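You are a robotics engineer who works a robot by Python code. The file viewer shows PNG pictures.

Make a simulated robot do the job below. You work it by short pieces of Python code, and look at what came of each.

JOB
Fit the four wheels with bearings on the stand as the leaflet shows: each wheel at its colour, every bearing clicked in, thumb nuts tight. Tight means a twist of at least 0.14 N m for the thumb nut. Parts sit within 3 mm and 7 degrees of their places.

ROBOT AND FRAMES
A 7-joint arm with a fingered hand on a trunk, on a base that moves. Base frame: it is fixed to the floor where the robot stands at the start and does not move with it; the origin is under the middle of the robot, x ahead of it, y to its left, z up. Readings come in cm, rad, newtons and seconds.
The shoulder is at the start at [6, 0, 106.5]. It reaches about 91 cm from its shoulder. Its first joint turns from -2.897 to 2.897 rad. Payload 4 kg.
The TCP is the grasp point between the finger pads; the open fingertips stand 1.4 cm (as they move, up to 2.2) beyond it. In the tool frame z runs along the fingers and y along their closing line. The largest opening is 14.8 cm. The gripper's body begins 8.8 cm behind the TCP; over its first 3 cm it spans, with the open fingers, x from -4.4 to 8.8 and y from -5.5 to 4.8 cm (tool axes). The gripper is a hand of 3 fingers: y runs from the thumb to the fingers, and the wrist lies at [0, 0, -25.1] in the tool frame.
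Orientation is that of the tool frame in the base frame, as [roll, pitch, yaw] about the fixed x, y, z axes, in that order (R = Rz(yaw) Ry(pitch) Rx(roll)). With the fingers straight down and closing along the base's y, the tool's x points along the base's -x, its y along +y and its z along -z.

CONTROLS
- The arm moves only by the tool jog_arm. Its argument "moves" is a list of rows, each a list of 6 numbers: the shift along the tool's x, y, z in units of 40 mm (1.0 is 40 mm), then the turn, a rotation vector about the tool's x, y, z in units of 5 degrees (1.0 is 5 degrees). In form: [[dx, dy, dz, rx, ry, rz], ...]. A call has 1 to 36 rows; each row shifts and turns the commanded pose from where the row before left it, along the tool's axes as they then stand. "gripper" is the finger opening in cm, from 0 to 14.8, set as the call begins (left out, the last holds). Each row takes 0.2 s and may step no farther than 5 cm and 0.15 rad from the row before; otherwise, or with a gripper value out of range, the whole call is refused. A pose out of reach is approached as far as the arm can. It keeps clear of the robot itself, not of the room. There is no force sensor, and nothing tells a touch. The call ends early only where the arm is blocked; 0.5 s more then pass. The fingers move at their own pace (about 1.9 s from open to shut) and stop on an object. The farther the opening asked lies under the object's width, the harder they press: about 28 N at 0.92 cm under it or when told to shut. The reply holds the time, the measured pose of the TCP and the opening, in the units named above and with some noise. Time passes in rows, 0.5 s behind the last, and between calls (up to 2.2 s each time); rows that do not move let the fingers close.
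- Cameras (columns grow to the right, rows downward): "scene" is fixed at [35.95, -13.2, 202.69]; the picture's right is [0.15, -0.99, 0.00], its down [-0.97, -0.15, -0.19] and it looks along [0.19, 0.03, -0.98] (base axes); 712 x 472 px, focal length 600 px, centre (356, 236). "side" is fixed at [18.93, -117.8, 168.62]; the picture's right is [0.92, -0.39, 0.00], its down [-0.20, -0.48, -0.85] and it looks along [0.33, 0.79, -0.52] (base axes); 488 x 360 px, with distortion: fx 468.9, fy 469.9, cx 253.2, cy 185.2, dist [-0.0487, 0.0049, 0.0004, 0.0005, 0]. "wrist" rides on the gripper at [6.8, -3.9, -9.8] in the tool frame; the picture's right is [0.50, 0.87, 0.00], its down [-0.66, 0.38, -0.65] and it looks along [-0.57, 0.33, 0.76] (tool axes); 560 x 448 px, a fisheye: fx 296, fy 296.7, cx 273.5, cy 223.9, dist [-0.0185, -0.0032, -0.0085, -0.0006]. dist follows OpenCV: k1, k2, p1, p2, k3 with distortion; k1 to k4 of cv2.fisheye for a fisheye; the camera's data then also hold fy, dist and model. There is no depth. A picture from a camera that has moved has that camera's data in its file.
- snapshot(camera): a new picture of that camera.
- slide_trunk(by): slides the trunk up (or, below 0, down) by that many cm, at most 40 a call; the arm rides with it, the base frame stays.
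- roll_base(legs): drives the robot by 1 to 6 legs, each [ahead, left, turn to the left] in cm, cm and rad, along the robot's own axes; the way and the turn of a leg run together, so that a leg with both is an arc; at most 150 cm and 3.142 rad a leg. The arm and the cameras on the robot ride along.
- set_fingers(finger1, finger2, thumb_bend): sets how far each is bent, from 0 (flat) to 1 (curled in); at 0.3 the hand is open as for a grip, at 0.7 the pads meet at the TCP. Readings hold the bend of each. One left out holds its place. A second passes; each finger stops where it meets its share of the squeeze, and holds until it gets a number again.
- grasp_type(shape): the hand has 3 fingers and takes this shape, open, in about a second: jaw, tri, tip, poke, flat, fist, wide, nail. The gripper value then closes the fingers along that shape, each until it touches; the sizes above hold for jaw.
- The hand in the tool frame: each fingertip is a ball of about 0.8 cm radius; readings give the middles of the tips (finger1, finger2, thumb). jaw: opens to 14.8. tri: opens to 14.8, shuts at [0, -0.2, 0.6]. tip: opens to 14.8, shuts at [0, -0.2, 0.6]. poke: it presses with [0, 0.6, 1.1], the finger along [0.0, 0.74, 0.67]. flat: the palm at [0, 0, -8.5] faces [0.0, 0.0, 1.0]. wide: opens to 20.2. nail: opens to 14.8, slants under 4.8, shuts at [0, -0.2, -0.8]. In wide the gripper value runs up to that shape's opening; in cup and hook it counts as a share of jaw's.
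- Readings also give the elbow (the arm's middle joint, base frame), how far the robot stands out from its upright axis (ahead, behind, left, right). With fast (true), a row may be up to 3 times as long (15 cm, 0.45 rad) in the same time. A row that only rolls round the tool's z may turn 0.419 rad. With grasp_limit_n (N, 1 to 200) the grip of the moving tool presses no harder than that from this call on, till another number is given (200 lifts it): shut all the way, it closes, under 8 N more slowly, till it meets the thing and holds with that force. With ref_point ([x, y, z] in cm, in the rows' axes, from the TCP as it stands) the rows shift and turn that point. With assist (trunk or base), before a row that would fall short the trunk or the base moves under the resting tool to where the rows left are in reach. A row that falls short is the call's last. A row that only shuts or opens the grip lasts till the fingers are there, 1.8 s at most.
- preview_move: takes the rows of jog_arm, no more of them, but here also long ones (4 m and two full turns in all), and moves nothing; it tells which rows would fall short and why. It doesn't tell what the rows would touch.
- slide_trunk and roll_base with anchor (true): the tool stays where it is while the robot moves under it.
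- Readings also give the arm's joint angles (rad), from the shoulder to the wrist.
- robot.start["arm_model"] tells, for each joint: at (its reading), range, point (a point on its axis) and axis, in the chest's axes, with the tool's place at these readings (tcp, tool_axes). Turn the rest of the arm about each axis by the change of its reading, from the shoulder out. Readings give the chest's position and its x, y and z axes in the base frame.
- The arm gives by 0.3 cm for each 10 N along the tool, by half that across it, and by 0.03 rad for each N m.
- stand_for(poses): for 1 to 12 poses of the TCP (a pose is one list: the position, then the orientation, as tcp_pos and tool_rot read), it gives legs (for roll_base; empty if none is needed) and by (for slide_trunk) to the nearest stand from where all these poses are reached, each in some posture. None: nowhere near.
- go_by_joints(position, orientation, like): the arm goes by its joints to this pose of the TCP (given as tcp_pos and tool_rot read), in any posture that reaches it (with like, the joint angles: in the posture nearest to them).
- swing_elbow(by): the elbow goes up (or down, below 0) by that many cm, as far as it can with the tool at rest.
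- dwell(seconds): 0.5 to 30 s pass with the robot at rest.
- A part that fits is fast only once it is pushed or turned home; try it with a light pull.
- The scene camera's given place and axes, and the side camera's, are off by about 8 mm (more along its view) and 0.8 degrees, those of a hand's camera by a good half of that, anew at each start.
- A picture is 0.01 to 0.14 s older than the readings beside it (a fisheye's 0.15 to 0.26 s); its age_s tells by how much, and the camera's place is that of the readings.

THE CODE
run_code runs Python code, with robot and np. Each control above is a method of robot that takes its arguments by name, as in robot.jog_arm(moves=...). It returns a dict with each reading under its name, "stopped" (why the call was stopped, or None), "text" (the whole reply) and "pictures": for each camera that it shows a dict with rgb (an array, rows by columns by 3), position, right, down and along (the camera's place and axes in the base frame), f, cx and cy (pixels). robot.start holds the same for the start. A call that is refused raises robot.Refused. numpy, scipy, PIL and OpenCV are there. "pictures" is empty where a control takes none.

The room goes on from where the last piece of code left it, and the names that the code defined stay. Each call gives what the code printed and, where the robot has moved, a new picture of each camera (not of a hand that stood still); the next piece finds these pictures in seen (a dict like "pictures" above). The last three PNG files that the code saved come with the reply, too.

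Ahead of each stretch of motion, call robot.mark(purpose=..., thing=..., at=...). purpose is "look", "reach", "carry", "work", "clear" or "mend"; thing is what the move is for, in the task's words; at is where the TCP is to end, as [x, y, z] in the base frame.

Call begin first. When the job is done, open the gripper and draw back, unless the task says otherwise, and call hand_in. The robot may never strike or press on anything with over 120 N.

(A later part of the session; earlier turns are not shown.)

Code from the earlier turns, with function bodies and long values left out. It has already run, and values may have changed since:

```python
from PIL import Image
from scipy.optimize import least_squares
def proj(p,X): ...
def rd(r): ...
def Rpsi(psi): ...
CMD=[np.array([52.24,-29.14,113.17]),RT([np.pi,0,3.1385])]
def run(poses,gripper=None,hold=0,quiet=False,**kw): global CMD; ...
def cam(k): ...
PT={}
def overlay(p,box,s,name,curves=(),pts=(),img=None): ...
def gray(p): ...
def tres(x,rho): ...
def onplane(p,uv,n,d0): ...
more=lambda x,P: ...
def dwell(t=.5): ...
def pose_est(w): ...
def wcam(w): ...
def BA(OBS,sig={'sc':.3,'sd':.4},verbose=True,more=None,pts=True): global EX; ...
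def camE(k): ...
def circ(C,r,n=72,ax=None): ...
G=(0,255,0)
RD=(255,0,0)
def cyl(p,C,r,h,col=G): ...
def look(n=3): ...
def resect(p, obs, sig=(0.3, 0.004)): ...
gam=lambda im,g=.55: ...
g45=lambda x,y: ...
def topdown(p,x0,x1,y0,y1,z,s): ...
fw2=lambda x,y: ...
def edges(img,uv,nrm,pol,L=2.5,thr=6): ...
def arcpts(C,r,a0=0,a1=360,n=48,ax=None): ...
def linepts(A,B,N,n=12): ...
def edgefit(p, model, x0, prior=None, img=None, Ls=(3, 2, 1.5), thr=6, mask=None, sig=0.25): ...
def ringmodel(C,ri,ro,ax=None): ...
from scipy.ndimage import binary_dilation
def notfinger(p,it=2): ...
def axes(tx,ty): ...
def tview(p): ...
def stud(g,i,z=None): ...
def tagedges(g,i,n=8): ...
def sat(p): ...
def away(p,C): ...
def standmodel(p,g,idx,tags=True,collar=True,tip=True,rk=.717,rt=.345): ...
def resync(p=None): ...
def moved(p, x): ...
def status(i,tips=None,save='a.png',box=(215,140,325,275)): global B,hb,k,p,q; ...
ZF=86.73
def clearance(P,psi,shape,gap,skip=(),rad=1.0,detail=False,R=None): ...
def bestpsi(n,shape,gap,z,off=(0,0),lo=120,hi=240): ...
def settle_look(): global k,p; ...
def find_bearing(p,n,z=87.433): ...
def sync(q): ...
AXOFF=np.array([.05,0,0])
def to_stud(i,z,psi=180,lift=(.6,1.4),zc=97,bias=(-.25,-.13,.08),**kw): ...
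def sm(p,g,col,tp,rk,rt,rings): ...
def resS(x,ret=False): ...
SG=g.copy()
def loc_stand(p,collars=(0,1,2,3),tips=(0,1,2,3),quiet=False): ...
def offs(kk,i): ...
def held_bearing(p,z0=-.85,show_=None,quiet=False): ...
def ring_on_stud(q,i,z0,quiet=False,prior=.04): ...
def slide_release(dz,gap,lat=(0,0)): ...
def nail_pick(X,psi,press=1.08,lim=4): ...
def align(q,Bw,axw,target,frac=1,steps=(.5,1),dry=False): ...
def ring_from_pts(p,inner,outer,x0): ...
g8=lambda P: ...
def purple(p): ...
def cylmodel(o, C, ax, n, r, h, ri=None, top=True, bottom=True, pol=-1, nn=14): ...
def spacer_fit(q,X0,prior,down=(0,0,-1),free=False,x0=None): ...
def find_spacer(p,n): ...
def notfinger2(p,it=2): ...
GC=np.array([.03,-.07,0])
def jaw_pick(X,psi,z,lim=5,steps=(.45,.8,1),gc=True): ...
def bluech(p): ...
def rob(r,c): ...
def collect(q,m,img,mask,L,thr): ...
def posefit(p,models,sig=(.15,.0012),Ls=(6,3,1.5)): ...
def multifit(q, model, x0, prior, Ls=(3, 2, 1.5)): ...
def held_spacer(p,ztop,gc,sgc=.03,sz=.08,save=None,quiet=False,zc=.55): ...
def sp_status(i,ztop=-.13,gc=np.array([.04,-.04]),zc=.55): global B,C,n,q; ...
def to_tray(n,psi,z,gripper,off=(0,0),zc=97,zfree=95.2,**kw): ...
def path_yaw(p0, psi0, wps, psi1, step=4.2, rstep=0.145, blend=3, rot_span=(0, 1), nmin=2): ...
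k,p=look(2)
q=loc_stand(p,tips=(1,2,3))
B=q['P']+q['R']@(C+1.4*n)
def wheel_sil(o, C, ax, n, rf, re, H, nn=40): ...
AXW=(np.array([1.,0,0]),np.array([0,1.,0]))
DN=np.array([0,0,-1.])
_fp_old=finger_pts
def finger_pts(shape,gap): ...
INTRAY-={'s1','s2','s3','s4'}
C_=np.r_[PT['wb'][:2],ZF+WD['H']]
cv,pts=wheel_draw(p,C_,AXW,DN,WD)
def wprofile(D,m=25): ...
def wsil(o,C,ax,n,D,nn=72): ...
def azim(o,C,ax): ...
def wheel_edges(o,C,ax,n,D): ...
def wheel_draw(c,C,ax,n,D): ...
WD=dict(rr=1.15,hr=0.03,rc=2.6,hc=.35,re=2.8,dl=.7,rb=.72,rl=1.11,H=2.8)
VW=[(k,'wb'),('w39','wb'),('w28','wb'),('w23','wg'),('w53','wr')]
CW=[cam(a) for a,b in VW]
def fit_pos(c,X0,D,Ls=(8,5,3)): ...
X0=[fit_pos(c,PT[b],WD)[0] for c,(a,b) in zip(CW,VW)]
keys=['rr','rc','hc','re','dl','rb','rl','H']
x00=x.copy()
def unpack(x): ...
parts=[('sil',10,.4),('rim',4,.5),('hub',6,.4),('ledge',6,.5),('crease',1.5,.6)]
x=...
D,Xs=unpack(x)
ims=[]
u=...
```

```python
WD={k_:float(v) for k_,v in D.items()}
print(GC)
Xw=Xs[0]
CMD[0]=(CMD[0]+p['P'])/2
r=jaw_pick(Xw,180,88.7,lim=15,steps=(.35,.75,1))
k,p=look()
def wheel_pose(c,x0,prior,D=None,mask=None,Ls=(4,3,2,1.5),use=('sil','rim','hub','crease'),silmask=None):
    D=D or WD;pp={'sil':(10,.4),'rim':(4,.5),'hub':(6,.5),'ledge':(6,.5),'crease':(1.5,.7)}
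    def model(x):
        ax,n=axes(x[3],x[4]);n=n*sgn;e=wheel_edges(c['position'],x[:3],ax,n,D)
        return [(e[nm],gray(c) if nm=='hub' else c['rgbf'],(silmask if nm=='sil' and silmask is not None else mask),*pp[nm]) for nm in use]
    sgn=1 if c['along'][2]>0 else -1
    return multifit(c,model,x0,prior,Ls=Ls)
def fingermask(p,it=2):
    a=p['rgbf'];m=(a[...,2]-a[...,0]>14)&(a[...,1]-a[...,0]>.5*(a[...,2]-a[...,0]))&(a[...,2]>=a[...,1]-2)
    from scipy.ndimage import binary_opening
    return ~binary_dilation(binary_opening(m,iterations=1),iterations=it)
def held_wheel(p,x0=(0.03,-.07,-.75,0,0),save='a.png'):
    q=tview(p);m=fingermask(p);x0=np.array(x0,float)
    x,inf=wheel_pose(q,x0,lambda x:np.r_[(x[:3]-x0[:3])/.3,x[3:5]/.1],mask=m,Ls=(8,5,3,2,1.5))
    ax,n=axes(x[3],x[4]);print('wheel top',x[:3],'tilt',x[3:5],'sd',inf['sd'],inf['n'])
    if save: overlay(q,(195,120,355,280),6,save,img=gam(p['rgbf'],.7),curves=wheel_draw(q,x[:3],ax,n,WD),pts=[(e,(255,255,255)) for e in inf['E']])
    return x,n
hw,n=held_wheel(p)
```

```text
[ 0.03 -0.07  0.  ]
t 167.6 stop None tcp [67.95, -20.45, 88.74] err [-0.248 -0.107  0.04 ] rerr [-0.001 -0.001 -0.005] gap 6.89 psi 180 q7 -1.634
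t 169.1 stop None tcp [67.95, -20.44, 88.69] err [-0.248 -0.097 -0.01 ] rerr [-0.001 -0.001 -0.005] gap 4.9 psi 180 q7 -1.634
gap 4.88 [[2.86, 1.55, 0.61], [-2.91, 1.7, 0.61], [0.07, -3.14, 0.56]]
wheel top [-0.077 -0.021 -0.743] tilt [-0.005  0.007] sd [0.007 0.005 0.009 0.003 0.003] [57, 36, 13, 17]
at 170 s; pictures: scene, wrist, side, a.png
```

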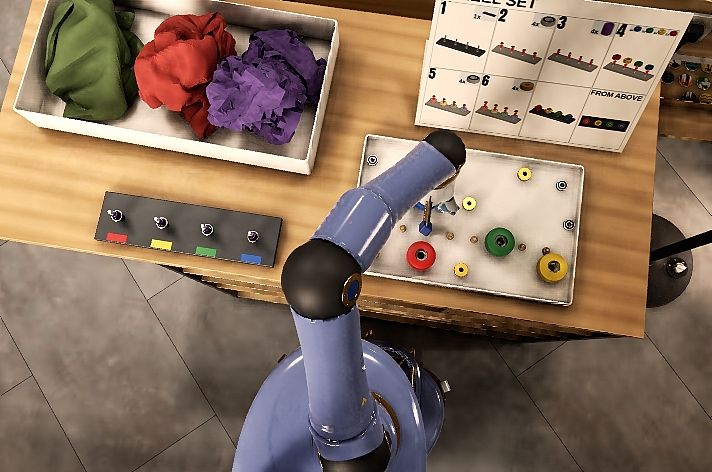

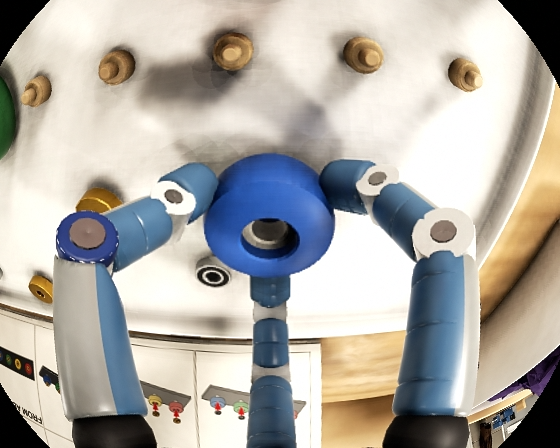

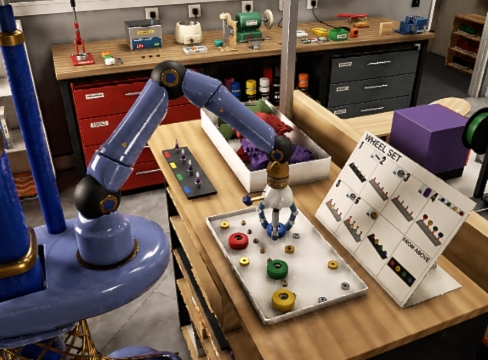

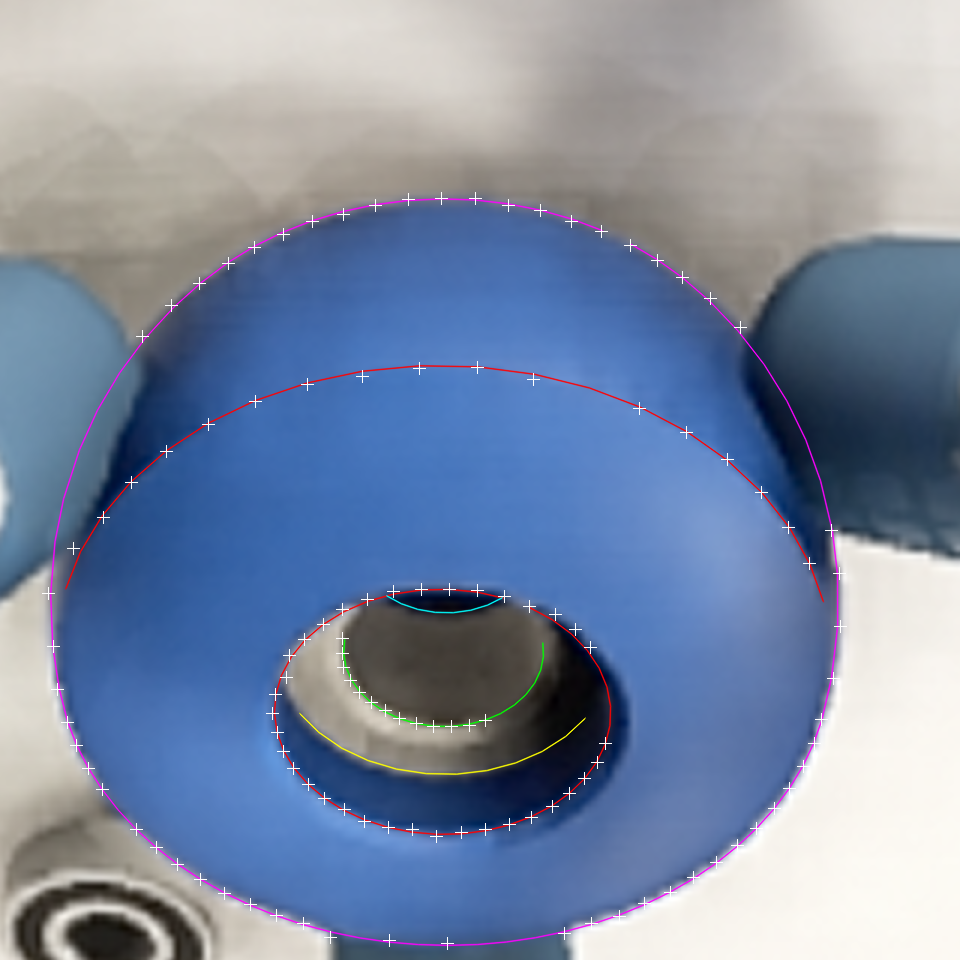

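```python
INTRAY.discard('wb')
robot.mark(purpose='carry',thing='blue wheel',at=[float(v) for v in stud(SG,0,91.3)])
off=Rpsi(180)@np.r_[hw[:2],0]
r=to_stud(0,95.9,lift=(.7,1.9),zc=98,bias=(-.15-off[0],-.05-off[1],0))
def wh_status(i,tips=None,x0=None):
    global q,hw,n,B,TOP
    settle_look();q=loc_stand(p,tips=[j for j in range(4) if j!=i] if tips is None else tips)
    hw,n=held_wheel(p,hw if x0 is None else x0)
    TOP=q['P']+q['R']@hw[:3];B=q['P']+q['R']@(hw[:3]+(WD['H']+.07)*n)
    print('P',q['P'],'P-CMD',q['P']-CMD[0],'bottom off',B-stud(SG,i,SG[6])-AXOFF,'top',TOP-stud(SG,i,0)-AXOFF,'axis',q['R']@n)
wh_status(0)
```

```text
t 172.9 stop None tcp [54.72, 11.63, 95.97] err [0.216 0.081 0.07 ] rerr [ 0.001 -0.002 -0.007] gap 4.91 psi 180 q7 -0.688
pose fix [ 0.026  0.068 -0.     0.    -0.001  0.   ] sd [0.012 0.01  0.018] n 182 rms 0.18
wheel top [-0.087  0.014 -0.764] tilt [0.003 0.009] sd [0.007 0.005 0.009 0.003 0.003] [61, 34, 20, 20]
P [54.626 11.689 95.929] P-CMD [0.122 0.14  0.029] bottom off [-0.026  0.123  0.474] top [-0.003  0.114 96.694] axis [-0.008  0.003 -1.   ]
at 173 s; pictures: scene, wrist, side, a.png
```

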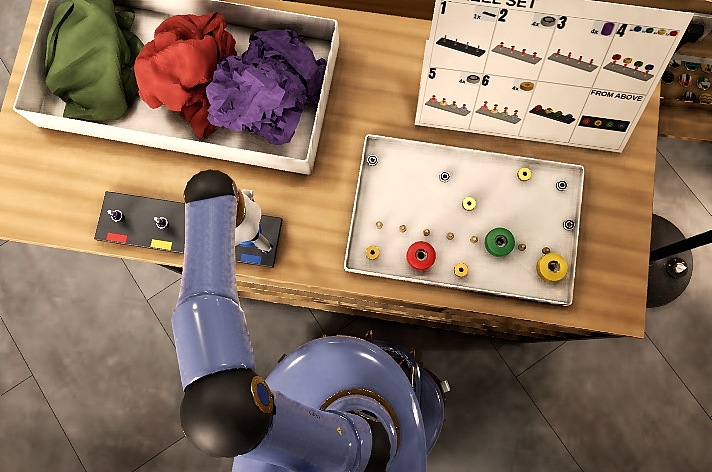

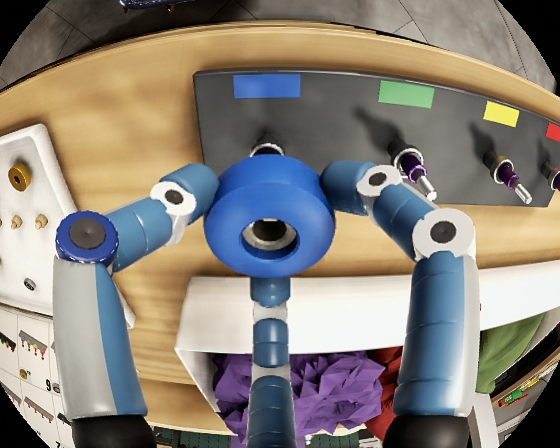

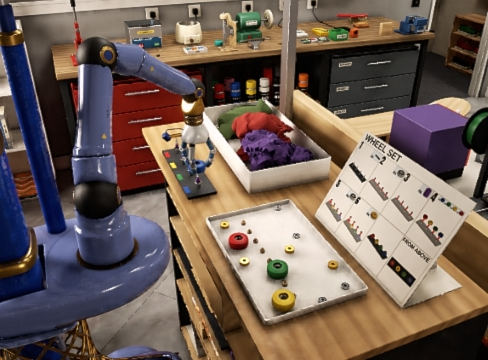

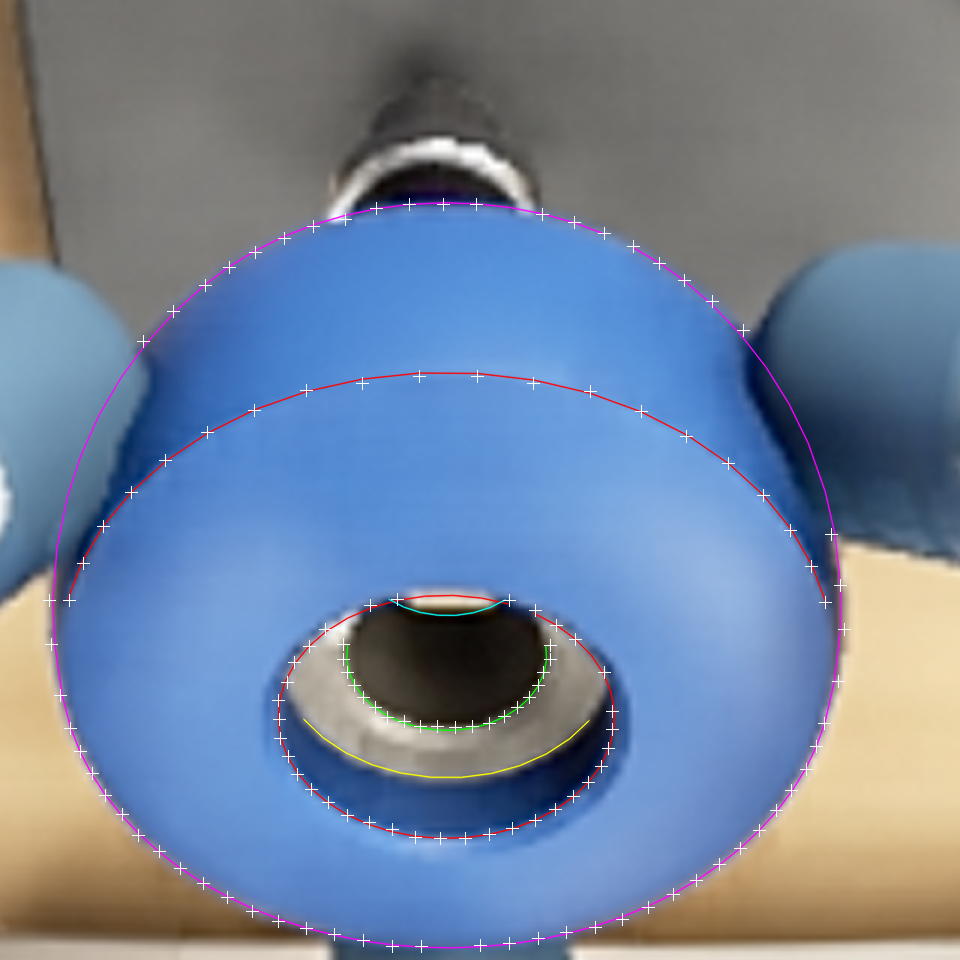

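```python
def lower_to(i,zb,steps=(.2,.55,.85,1),gain=1,**kw):
    o=B-stud(SG,i,0)-AXOFF;c0=CMD[0].copy();t=c0-[gain*o[0],gain*o[1],0];dz=zb-B[2]
    return run([(np.r_[t[:2],c0[2]+dz*u],CMD[1]) for u in steps],**kw)
r=lower_to(0,90.8,gain=.8)
wh_status(0)
overlay(p,(235,185,305,265),12,'b.png',img=gam(p['rgbf'],.7),curves=[(proj(q,circ(stud(SG,0,SG[6]),.33)),RD),(proj(q,circ(np.r_[TOP[:2],SG[6]],.33)),G)])
```

```text
t 174.6 stop None tcp [54.44, 11.54, 92.76] err [-0.085  0.089  0.021] rerr [ 0.003 -0.003 -0.005] gap 4.92 psi 180 q7 -0.745
pose fix [ 0.015  0.01   0.006 -0.     0.     0.   ] sd [0.01  0.009 0.02 ] n 144 rms 0.15
wheel top [-0.095  0.047 -0.762] tilt [0.005 0.01 ] sd [0.007 0.005 0.009 0.003 0.003] [60, 35, 14, 19]
P [54.49  11.513 92.769] P-CMD [-0.035  0.062  0.031] bottom off [-0.144 -0.032 -2.688] top [-0.115 -0.038 93.532] axis [-0.01   0.002 -1.   ]
at 175 s; pictures: scene, wrist, side, a.png, b.png
```

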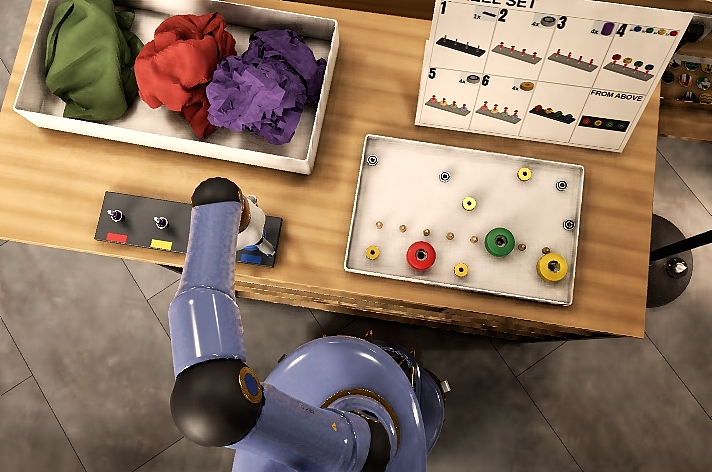

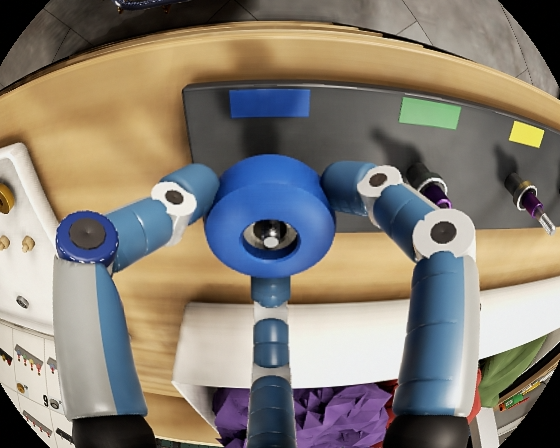

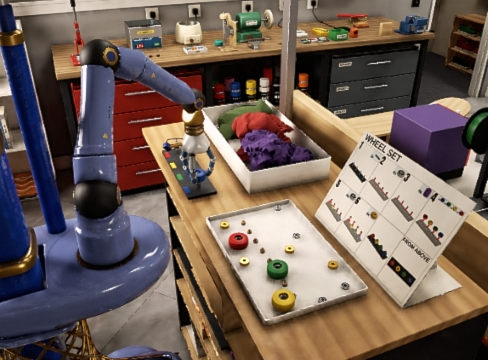

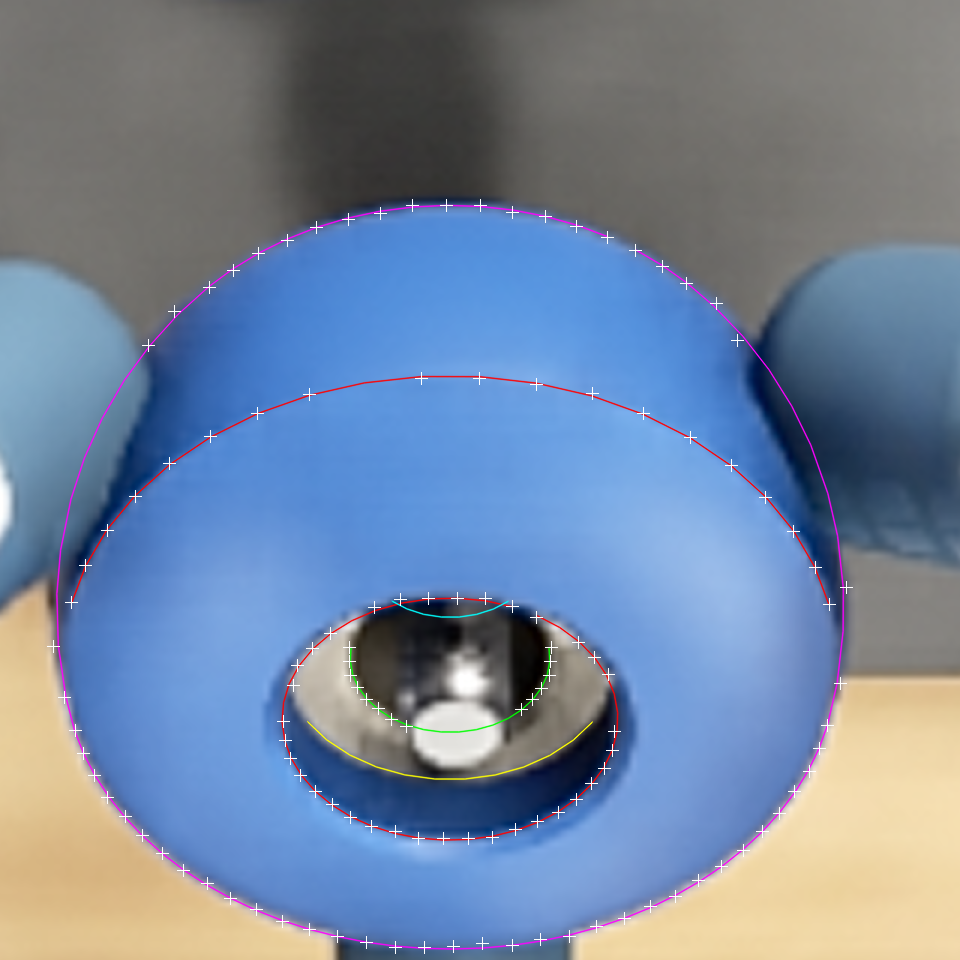

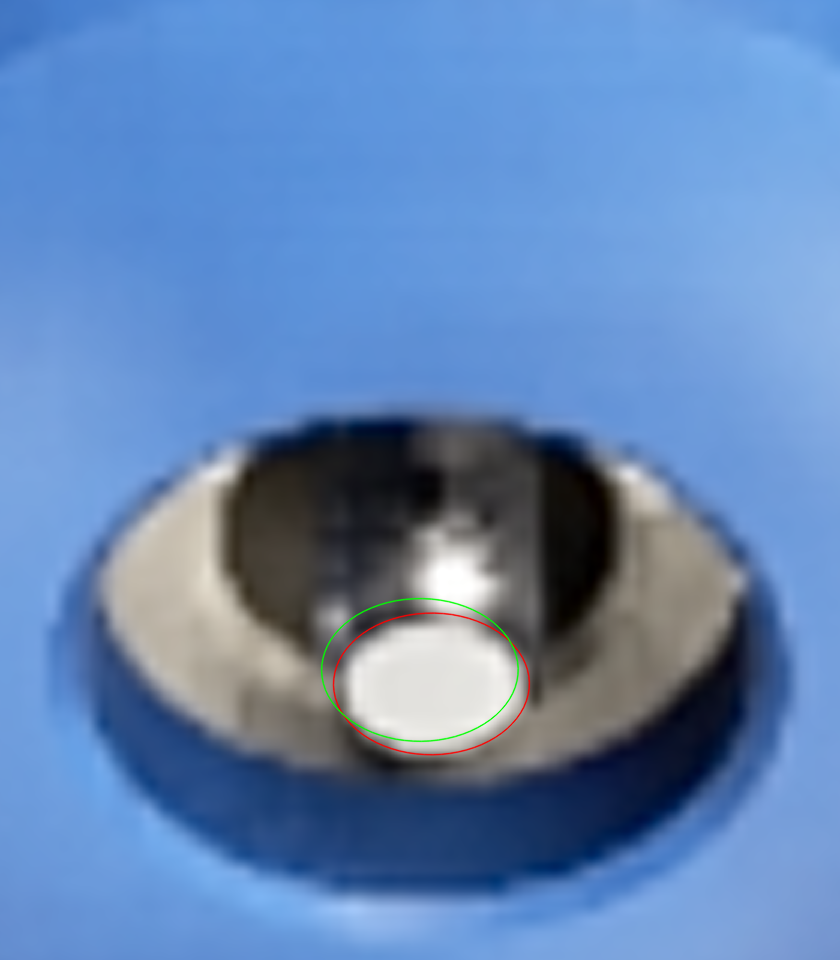

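```python
robot.mark(purpose='work',thing='blue wheel',at=[float(v) for v in stud(SG,0,91.2)])
r=lower_to(0,89.2,steps=(.1,.35,.6,.8,1),gain=.75)
wh_status(0);print(r['fingertips'])
```

```text
t 176.3 stop None tcp [54.65, 11.49, 91.16] err [0.017 0.015 0.021] rerr [ 0.003 -0.003 -0.005] gap 4.93 psi 180 q7 -0.766
pose fix [ 0.01   0.104  0.082 -0.001 -0.    -0.   ] sd [0.008 0.007 0.016] n 142 rms 0.17
wheel top [-0.101  0.059 -0.776] tilt [0.009 0.01 ] sd [0.007 0.005 0.009 0.003 0.003] [61, 28, 15, 20]
P [54.609 11.61  91.254] P-CMD [-0.025  0.135  0.115] bottom off [-0.018  0.061 -4.189] top [ 0.013  0.067 92.03 ] axis [-0.012 -0.002 -1.   ]
[[2.67, 1.76, 0.64], [-2.91, 1.7, 0.61], [0.02, -3.11, 0.5]]
at 177 s; pictures: scene, wrist, side, a.png
```

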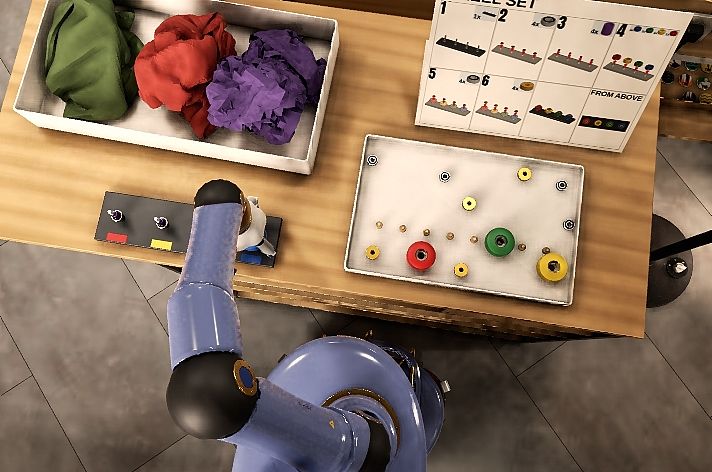

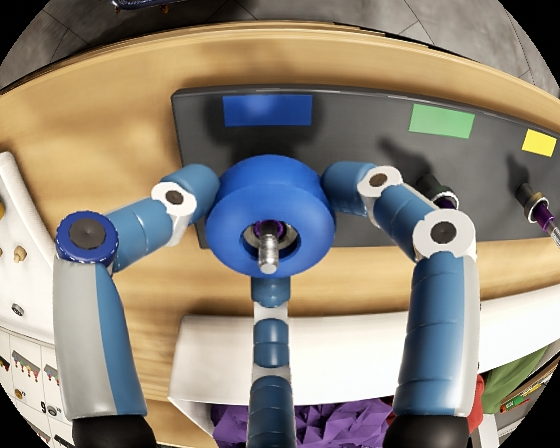

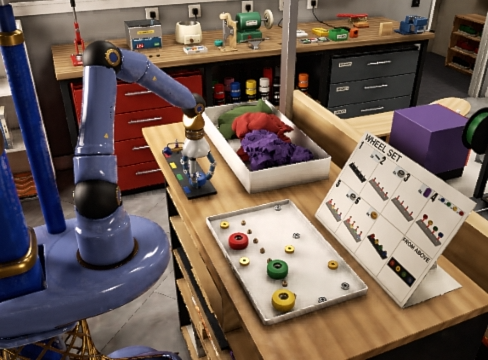

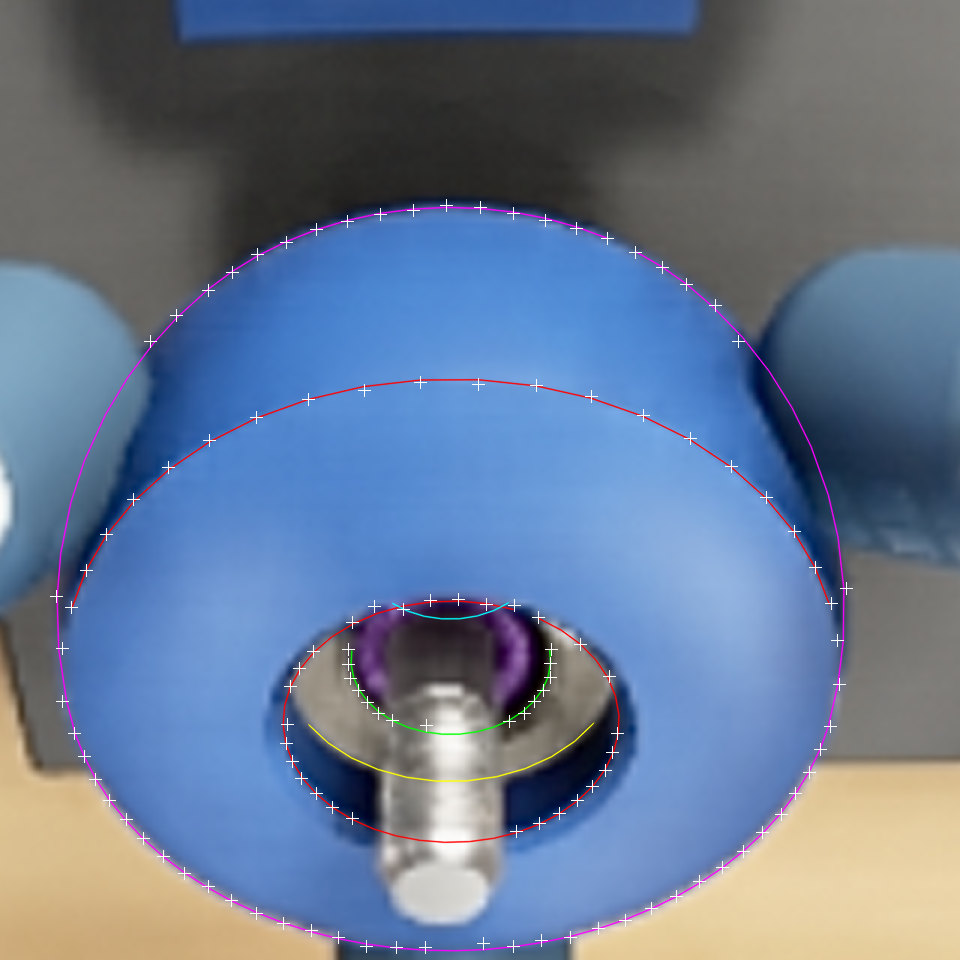

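```python
c_seat=CMD[0].copy()
r=run([(c_seat-[0,.03,.3],CMD[1]),(c_seat-[0,.03,.6],CMD[1]),(c_seat-[0,.03,.9],CMD[1])],grasp_limit_n=40)
wh_status(0);print(r['fingertips'])
```

```text
t 177.7 stop None tcp [54.59, 11.53, 90.96] err [-0.043  0.085  0.721] rerr [ 0.005 -0.006 -0.009] gap 5.06 psi 180 q7 -0.77
pose fix [-0.002  0.028  0.072 -0.    -0.    -0.   ] sd [0.008 0.007 0.015] n 138 rms 0.18
wheel top [-0.095  0.047 -0.96 ] tilt [0.013 0.003] sd [0.007 0.005 0.009 0.003 0.003] [58, 30, 15, 19]
P [54.632 11.585 90.958] P-CMD [-0.001  0.14   0.718] bottom off [ 0.012  0.016 -4.301] top [ 0.022  0.031 91.919] axis [-0.004 -0.006 -1.   ]
[[2.65, 1.63, 0.48], [-2.8, 1.71, 0.54], [0.01, -3.06, 0.38]]
at 178 s; pictures: scene, wrist, side, a.png
```

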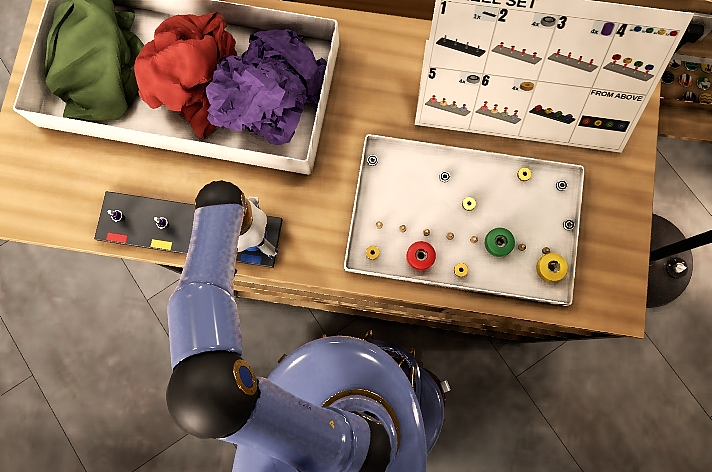

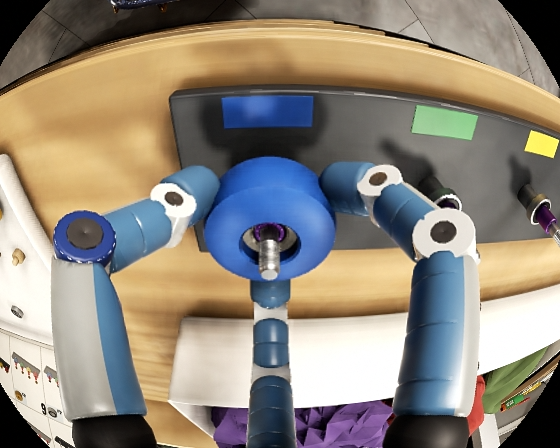

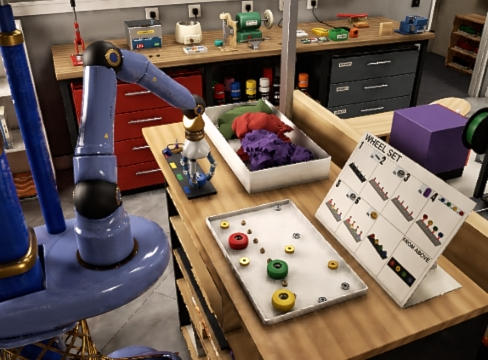

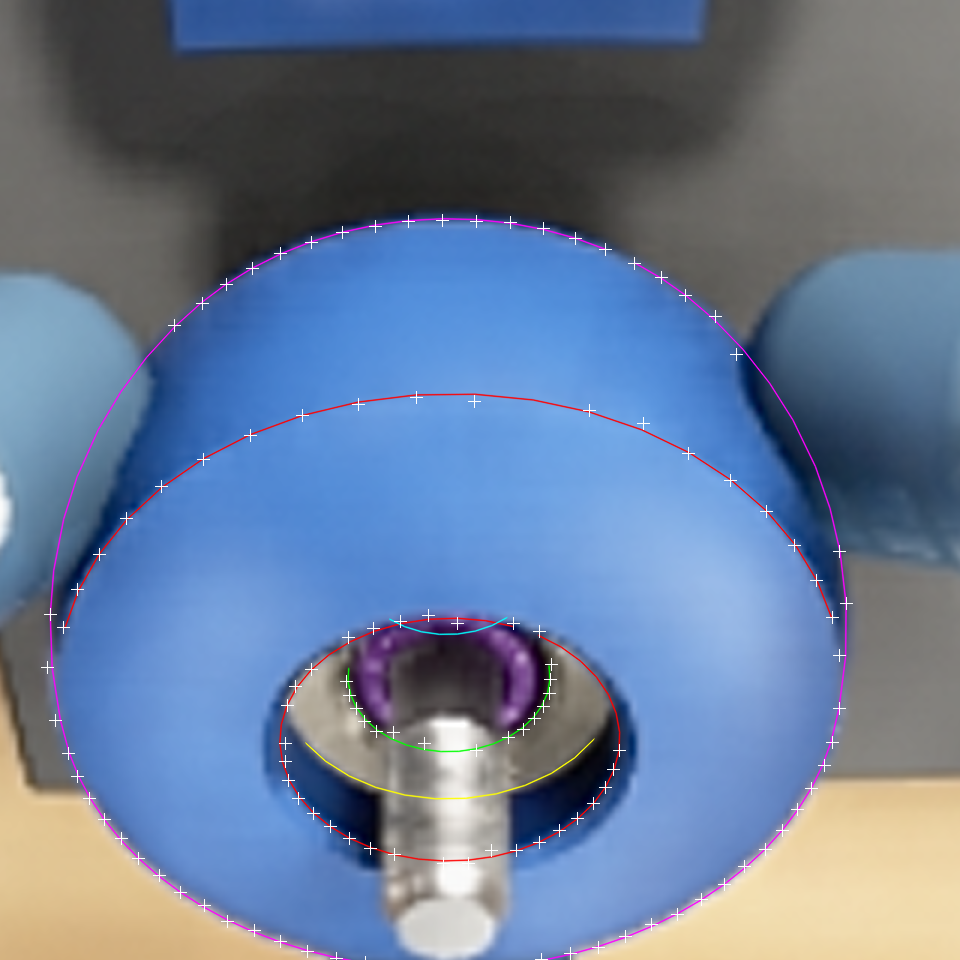

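```python
p_press=p
r=run([(c_seat-[0,.05,.3],CMD[1]),(c_seat+[0,-.05,.2],CMD[1]),(c_seat+[0,-.05,.45],CMD[1])])
wh_status(0);print(r['fingertips'])
Image.fromarray(np.hstack([overlay(c,(235,205,305,285),9,None,img=gam(c['rgbf'],.7)) for c in(p_press,p)])).save('b.png')
```

```text
t 179.1 stop None tcp [54.68, 11.44, 91.45] err [ 0.047  0.015 -0.139] rerr [ 0.001 -0.001 -0.008] gap 5.1 psi 180 q7 -0.759
pose fix [-0.01   0.04   0.012 -0.    -0.     0.   ] sd [0.008 0.008 0.017] n 143 rms 0.17
wheel top [-0.09   0.045 -0.862] tilt [0.014 0.005] sd [0.007 0.005 0.009 0.003 0.003] [60, 30, 14, 18]
P [54.647 11.575 91.475] P-CMD [ 0.014  0.15  -0.114] bottom off [ 0.008  0.002 -3.882] top [ 0.036  0.024 92.338] axis [-0.01  -0.008 -1.   ]
[[2.65, 1.63, 0.48], [-2.8, 1.71, 0.54], [-0.03, -3.06, 0.31]]
at 180 s; pictures: scene, wrist, side, a.png, b.png
```

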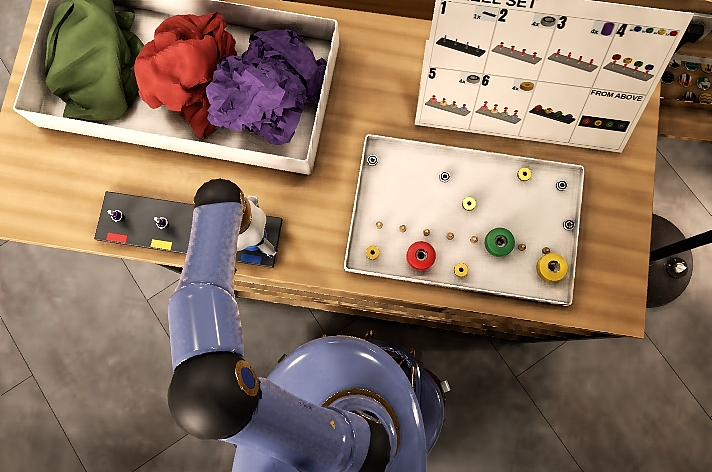

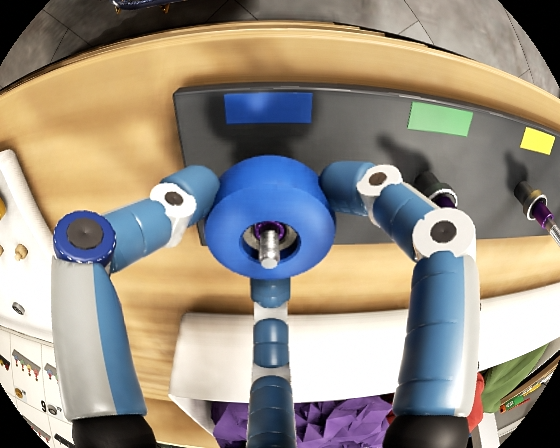

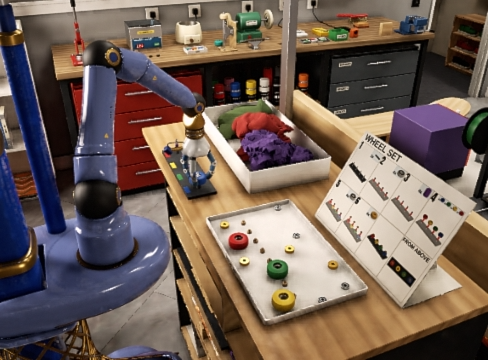

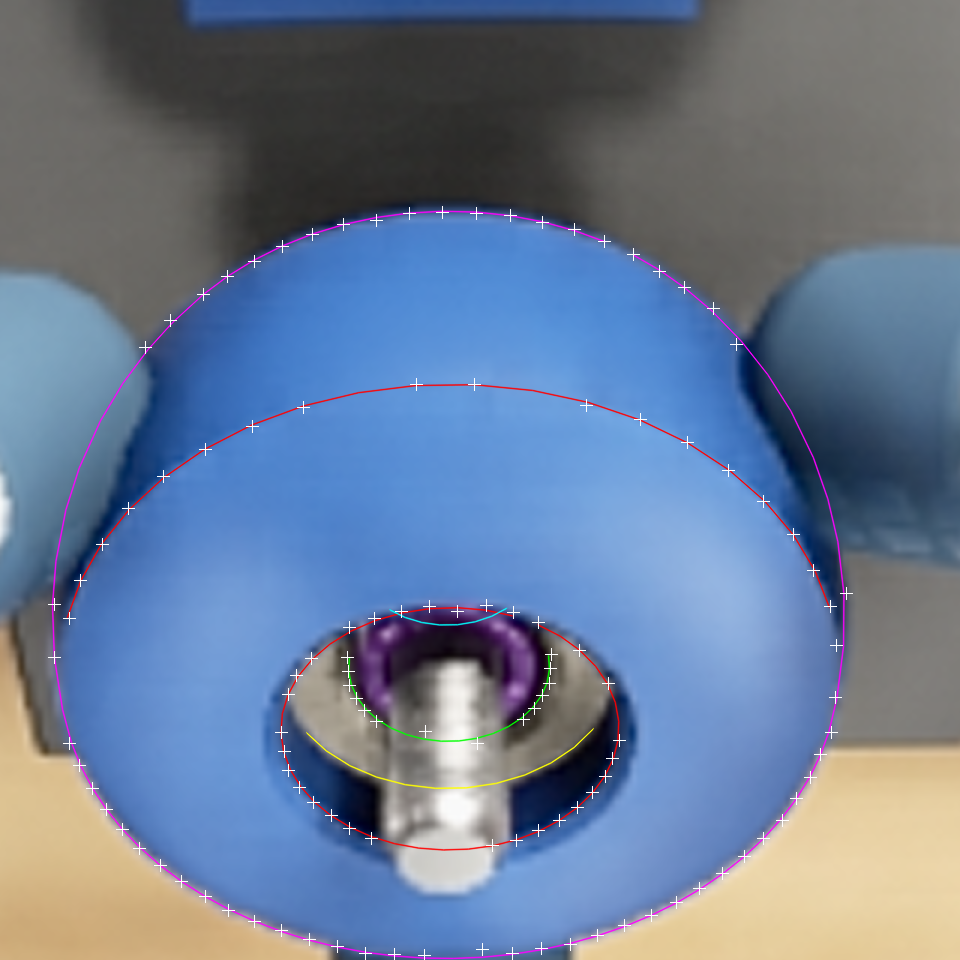

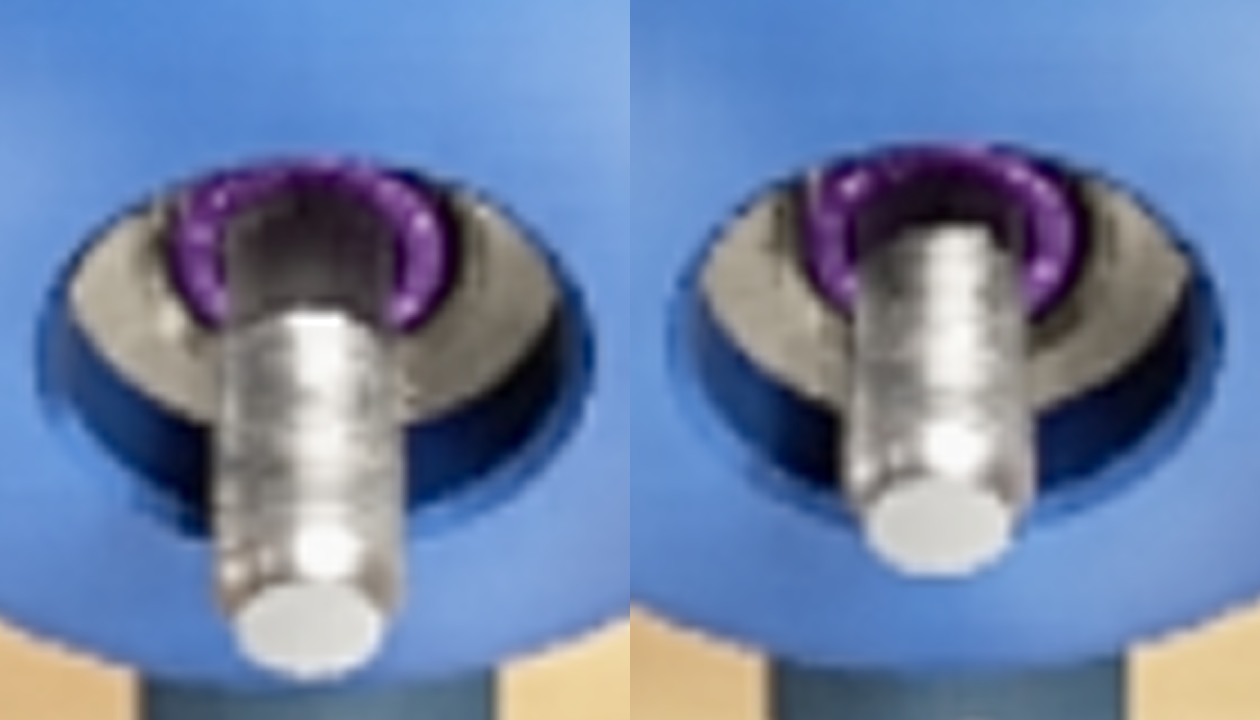

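```python
r=run([(c_seat+[0,-.06,.1],CMD[1]),(c_seat+[0,-.06,-.2],CMD[1])])
robot.mark(purpose='clear',thing='blue wheel',at=[float(v) for v in stud(SG,0,95.2)])
r=run([],gripper=6.9,hold=1,grasp_limit_n=20)
settle_look();q=loc_stand(p,tips=[0,2,3]);hw,n=held_wheel(p,hw,save='b.png');print('top',q['P']+q['R']@hw[:3]-stud(SG,0,0),'axis',q['R']@n)
PT['wg'][:2]=[61.05,-35.78];PT['wr'][:2]=[56.22,-21.05]
robot.mark(purpose='reach',thing='green wheel',at=[61.05,-35.8,88.75])
r=to_tray('wg',180,91.5,6.9,off=(.2,.1))
def find_wheel(p,n_,save='a.png'):
    m=fingermask(p)
    X0=np.r_[PT[n_][:2],ZF+WD['H'],0,0]
    x,inf=wheel_pose(p,X0,lambda x:np.r_[(x[2]-X0[2])/.1,x[3:5]/.03],mask=m,Ls=(8,5,3,2,1.5))
    ax,n=axes(x[3],x[4]);print('wheel',n_,x,'vs map',x[:2]-PT[n_][:2],'P',p['P'],inf['n'])
    u=proj(p,x[:3]-[0,0,1])[0].astype(int)
    if save: overlay(p,(u[0]-90,u[1]-80,u[0]+90,u[1]+80),5,save,img=gam(p['rgbf'],.7),curves=wheel_draw(p,x[:3],ax,-n,WD))
    return x
settle_look();Xw=find_wheel(p,'wg')
```

```text
t 180.3 stop None tcp [54.64, 11.44, 91.02] err [0.007 0.025 0.081] rerr [ 0.003 -0.003 -0.008] gap 5.1 psi 180 q7 -0.764
t 181.5 stop None tcp [54.61, 11.4, 90.83] err [-0.023 -0.015 -0.109] rerr [ 0.001 -0.001 -0.006] gap 6.91 psi 180 q7 -0.766
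pose fix [-0.056  0.066  0.102 -0.     0.     0.   ] sd [0.008 0.007 0.017] n 133 rms 0.15
wheel top [-0.187  0.089 -1.004] tilt [0.007 0.003] sd [0.007 0.005 0.009 0.003 0.003] [69, 30, 12, 16]
top [ 0.073  0.004 91.912] axis [-0.006 -0.003 -1.   ]
t 185.6 stop None tcp [61.2, -35.73, 91.1] err [-0.05 -0.05 -0.4 ] rerr [ 0.002  0.001 -0.006] gap 6.95 psi 180 q7 -2.005
wheel wg [ 61.123 -35.783  89.393  -0.003   0.009] vs map [ 0.073 -0.003] P [ 61.191 -35.697  91.143] [59, 29, 12, 15]
at 186 s; pictures: scene, wrist, side, b.png, a.png
```

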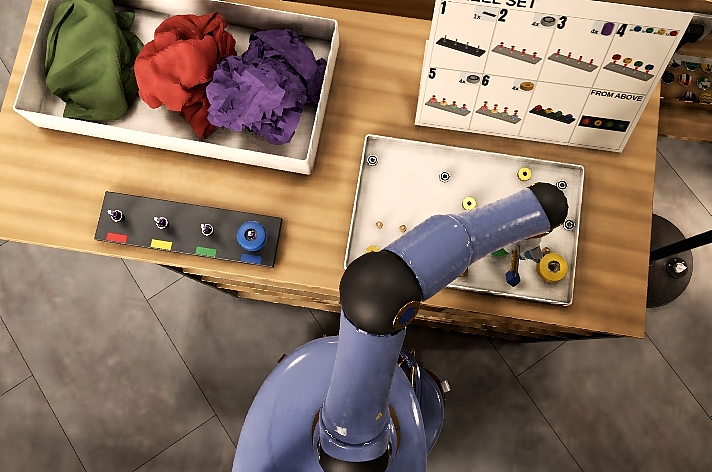

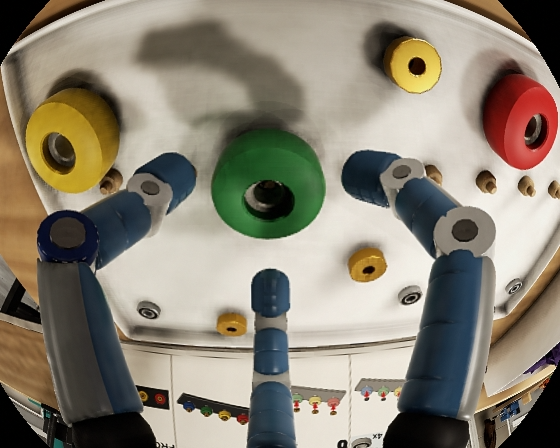

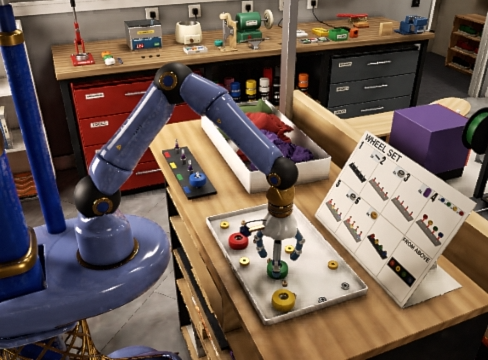

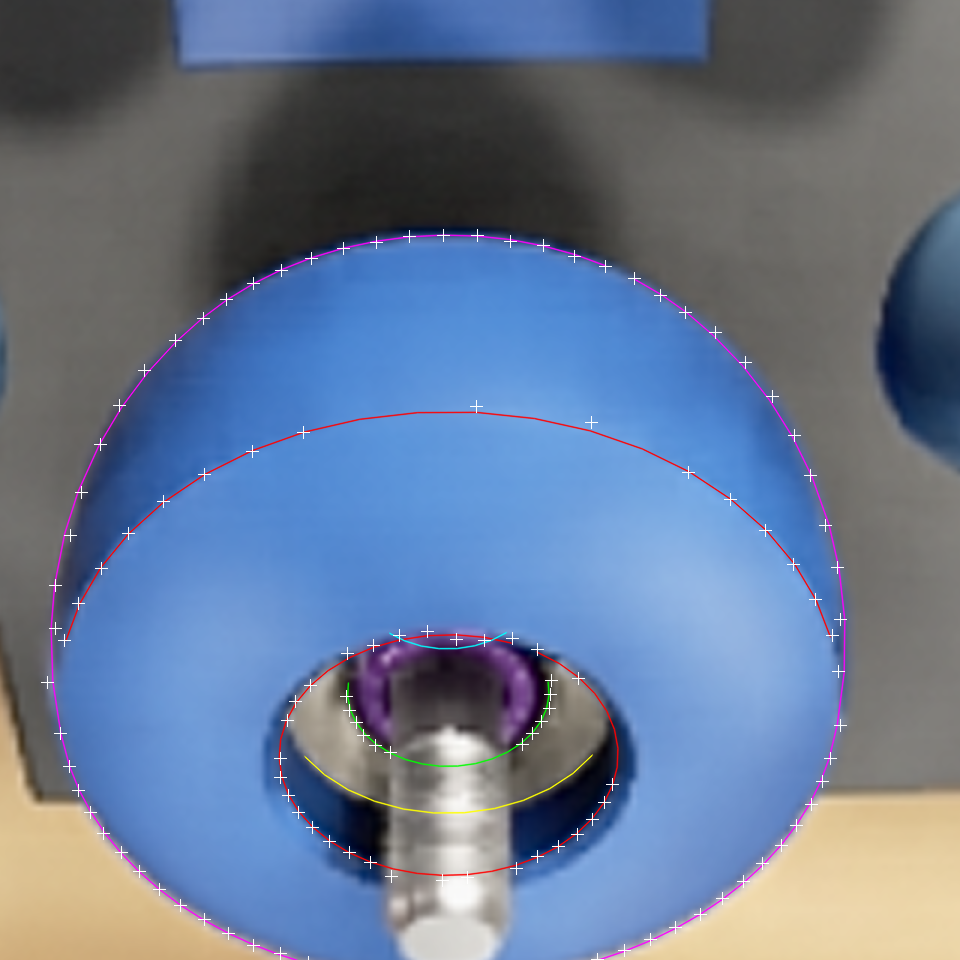

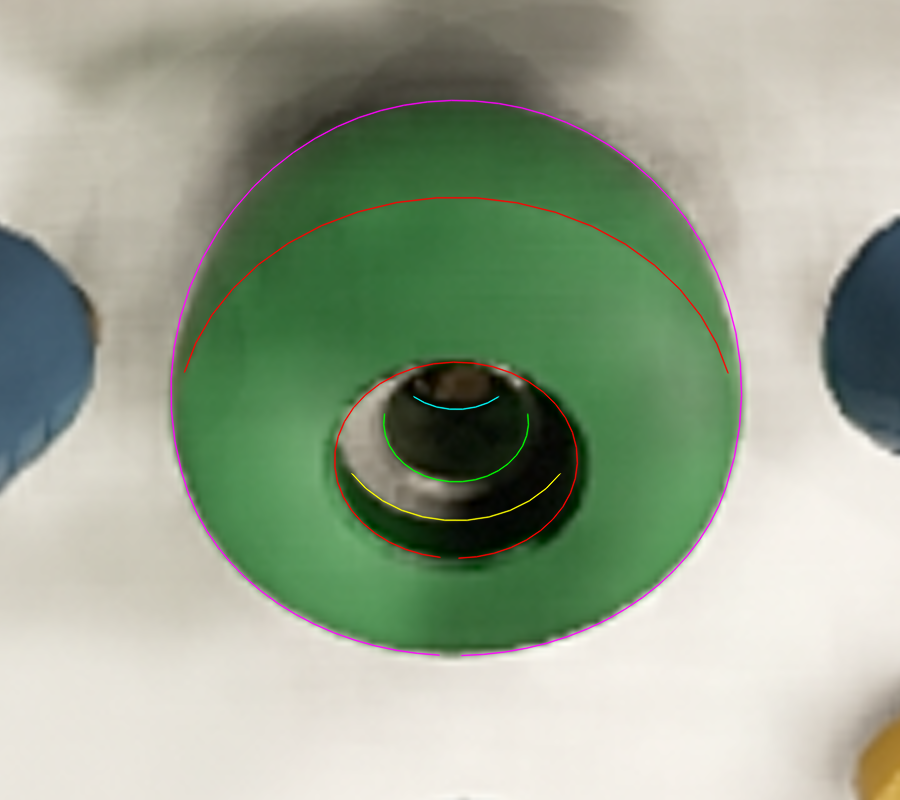

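```python
CMD[0]=p['P'].copy()
r=jaw_pick(Xw,180,88.72,lim=15,steps=(.35,.75,1),gc=False)
k,p=look();hw,n=held_wheel(p,save='b.png')
assert 4.6<r['finger_gap']<5.3 and np.abs(hw[3:]).max()<.05
INTRAY.discard('wg')
robot.mark(purpose='carry',thing='green wheel',at=[float(v) for v in stud(SG,1,91.2)])
off=Rpsi(180)@np.r_[hw[:2],0]
r=to_stud(1,95.9,lift=(.5,1.4,2.7),zc=98.2,bias=(-.15-off[0],-.1-off[1],0))
wh_status(1)
```

```text
t 187.1 stop None tcp [60.93, -35.74, 88.66] err [-0.193  0.043 -0.06 ] rerr [ 0.002  0.001 -0.006] gap 6.95 psi 180 q7 -2.033
t 188.4 stop None tcp [60.93, -35.74, 88.67] err [-0.193  0.043 -0.05 ] rerr [ 0.001 -0.001 -0.006] gap 5.03 psi 180 q7 -2.033
gap 5.0 [[2.74, 1.59, 0.56], [-3.07, 1.75, 0.47], [-0.01, -3.09, 0.58]]
wheel top [-0.206  0.156 -0.627] tilt [0.01  0.011] sd [0.013 0.008 0.016 0.004 0.004] [33, 35, 11, 18]
t 193.4 stop None tcp [54.37, 20.4, 96.17] err [0.037 0.075 0.27 ] rerr [-0.001  0.    -0.006] gap 5.03 psi 180 q7 -0.56
pose fix [ 0.018  0.028 -0.049 -0.     0.    -0.001] sd [0.011 0.011 0.013] n 202 rms 0.18
wheel top [-0.211  0.104 -0.652] tilt [0.003 0.01 ] sd [0.007 0.006 0.01  0.003 0.003] [52, 34, 20, 20]
P [54.347 20.461 96.178] P-CMD [0.014 0.136 0.278] bottom off [-0.183 -0.004  0.61 ] top [-0.159 -0.014 96.83 ] axis [-0.009  0.004 -1.   ]
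at 194 s; pictures: scene, wrist, side, b.png, a.png
```

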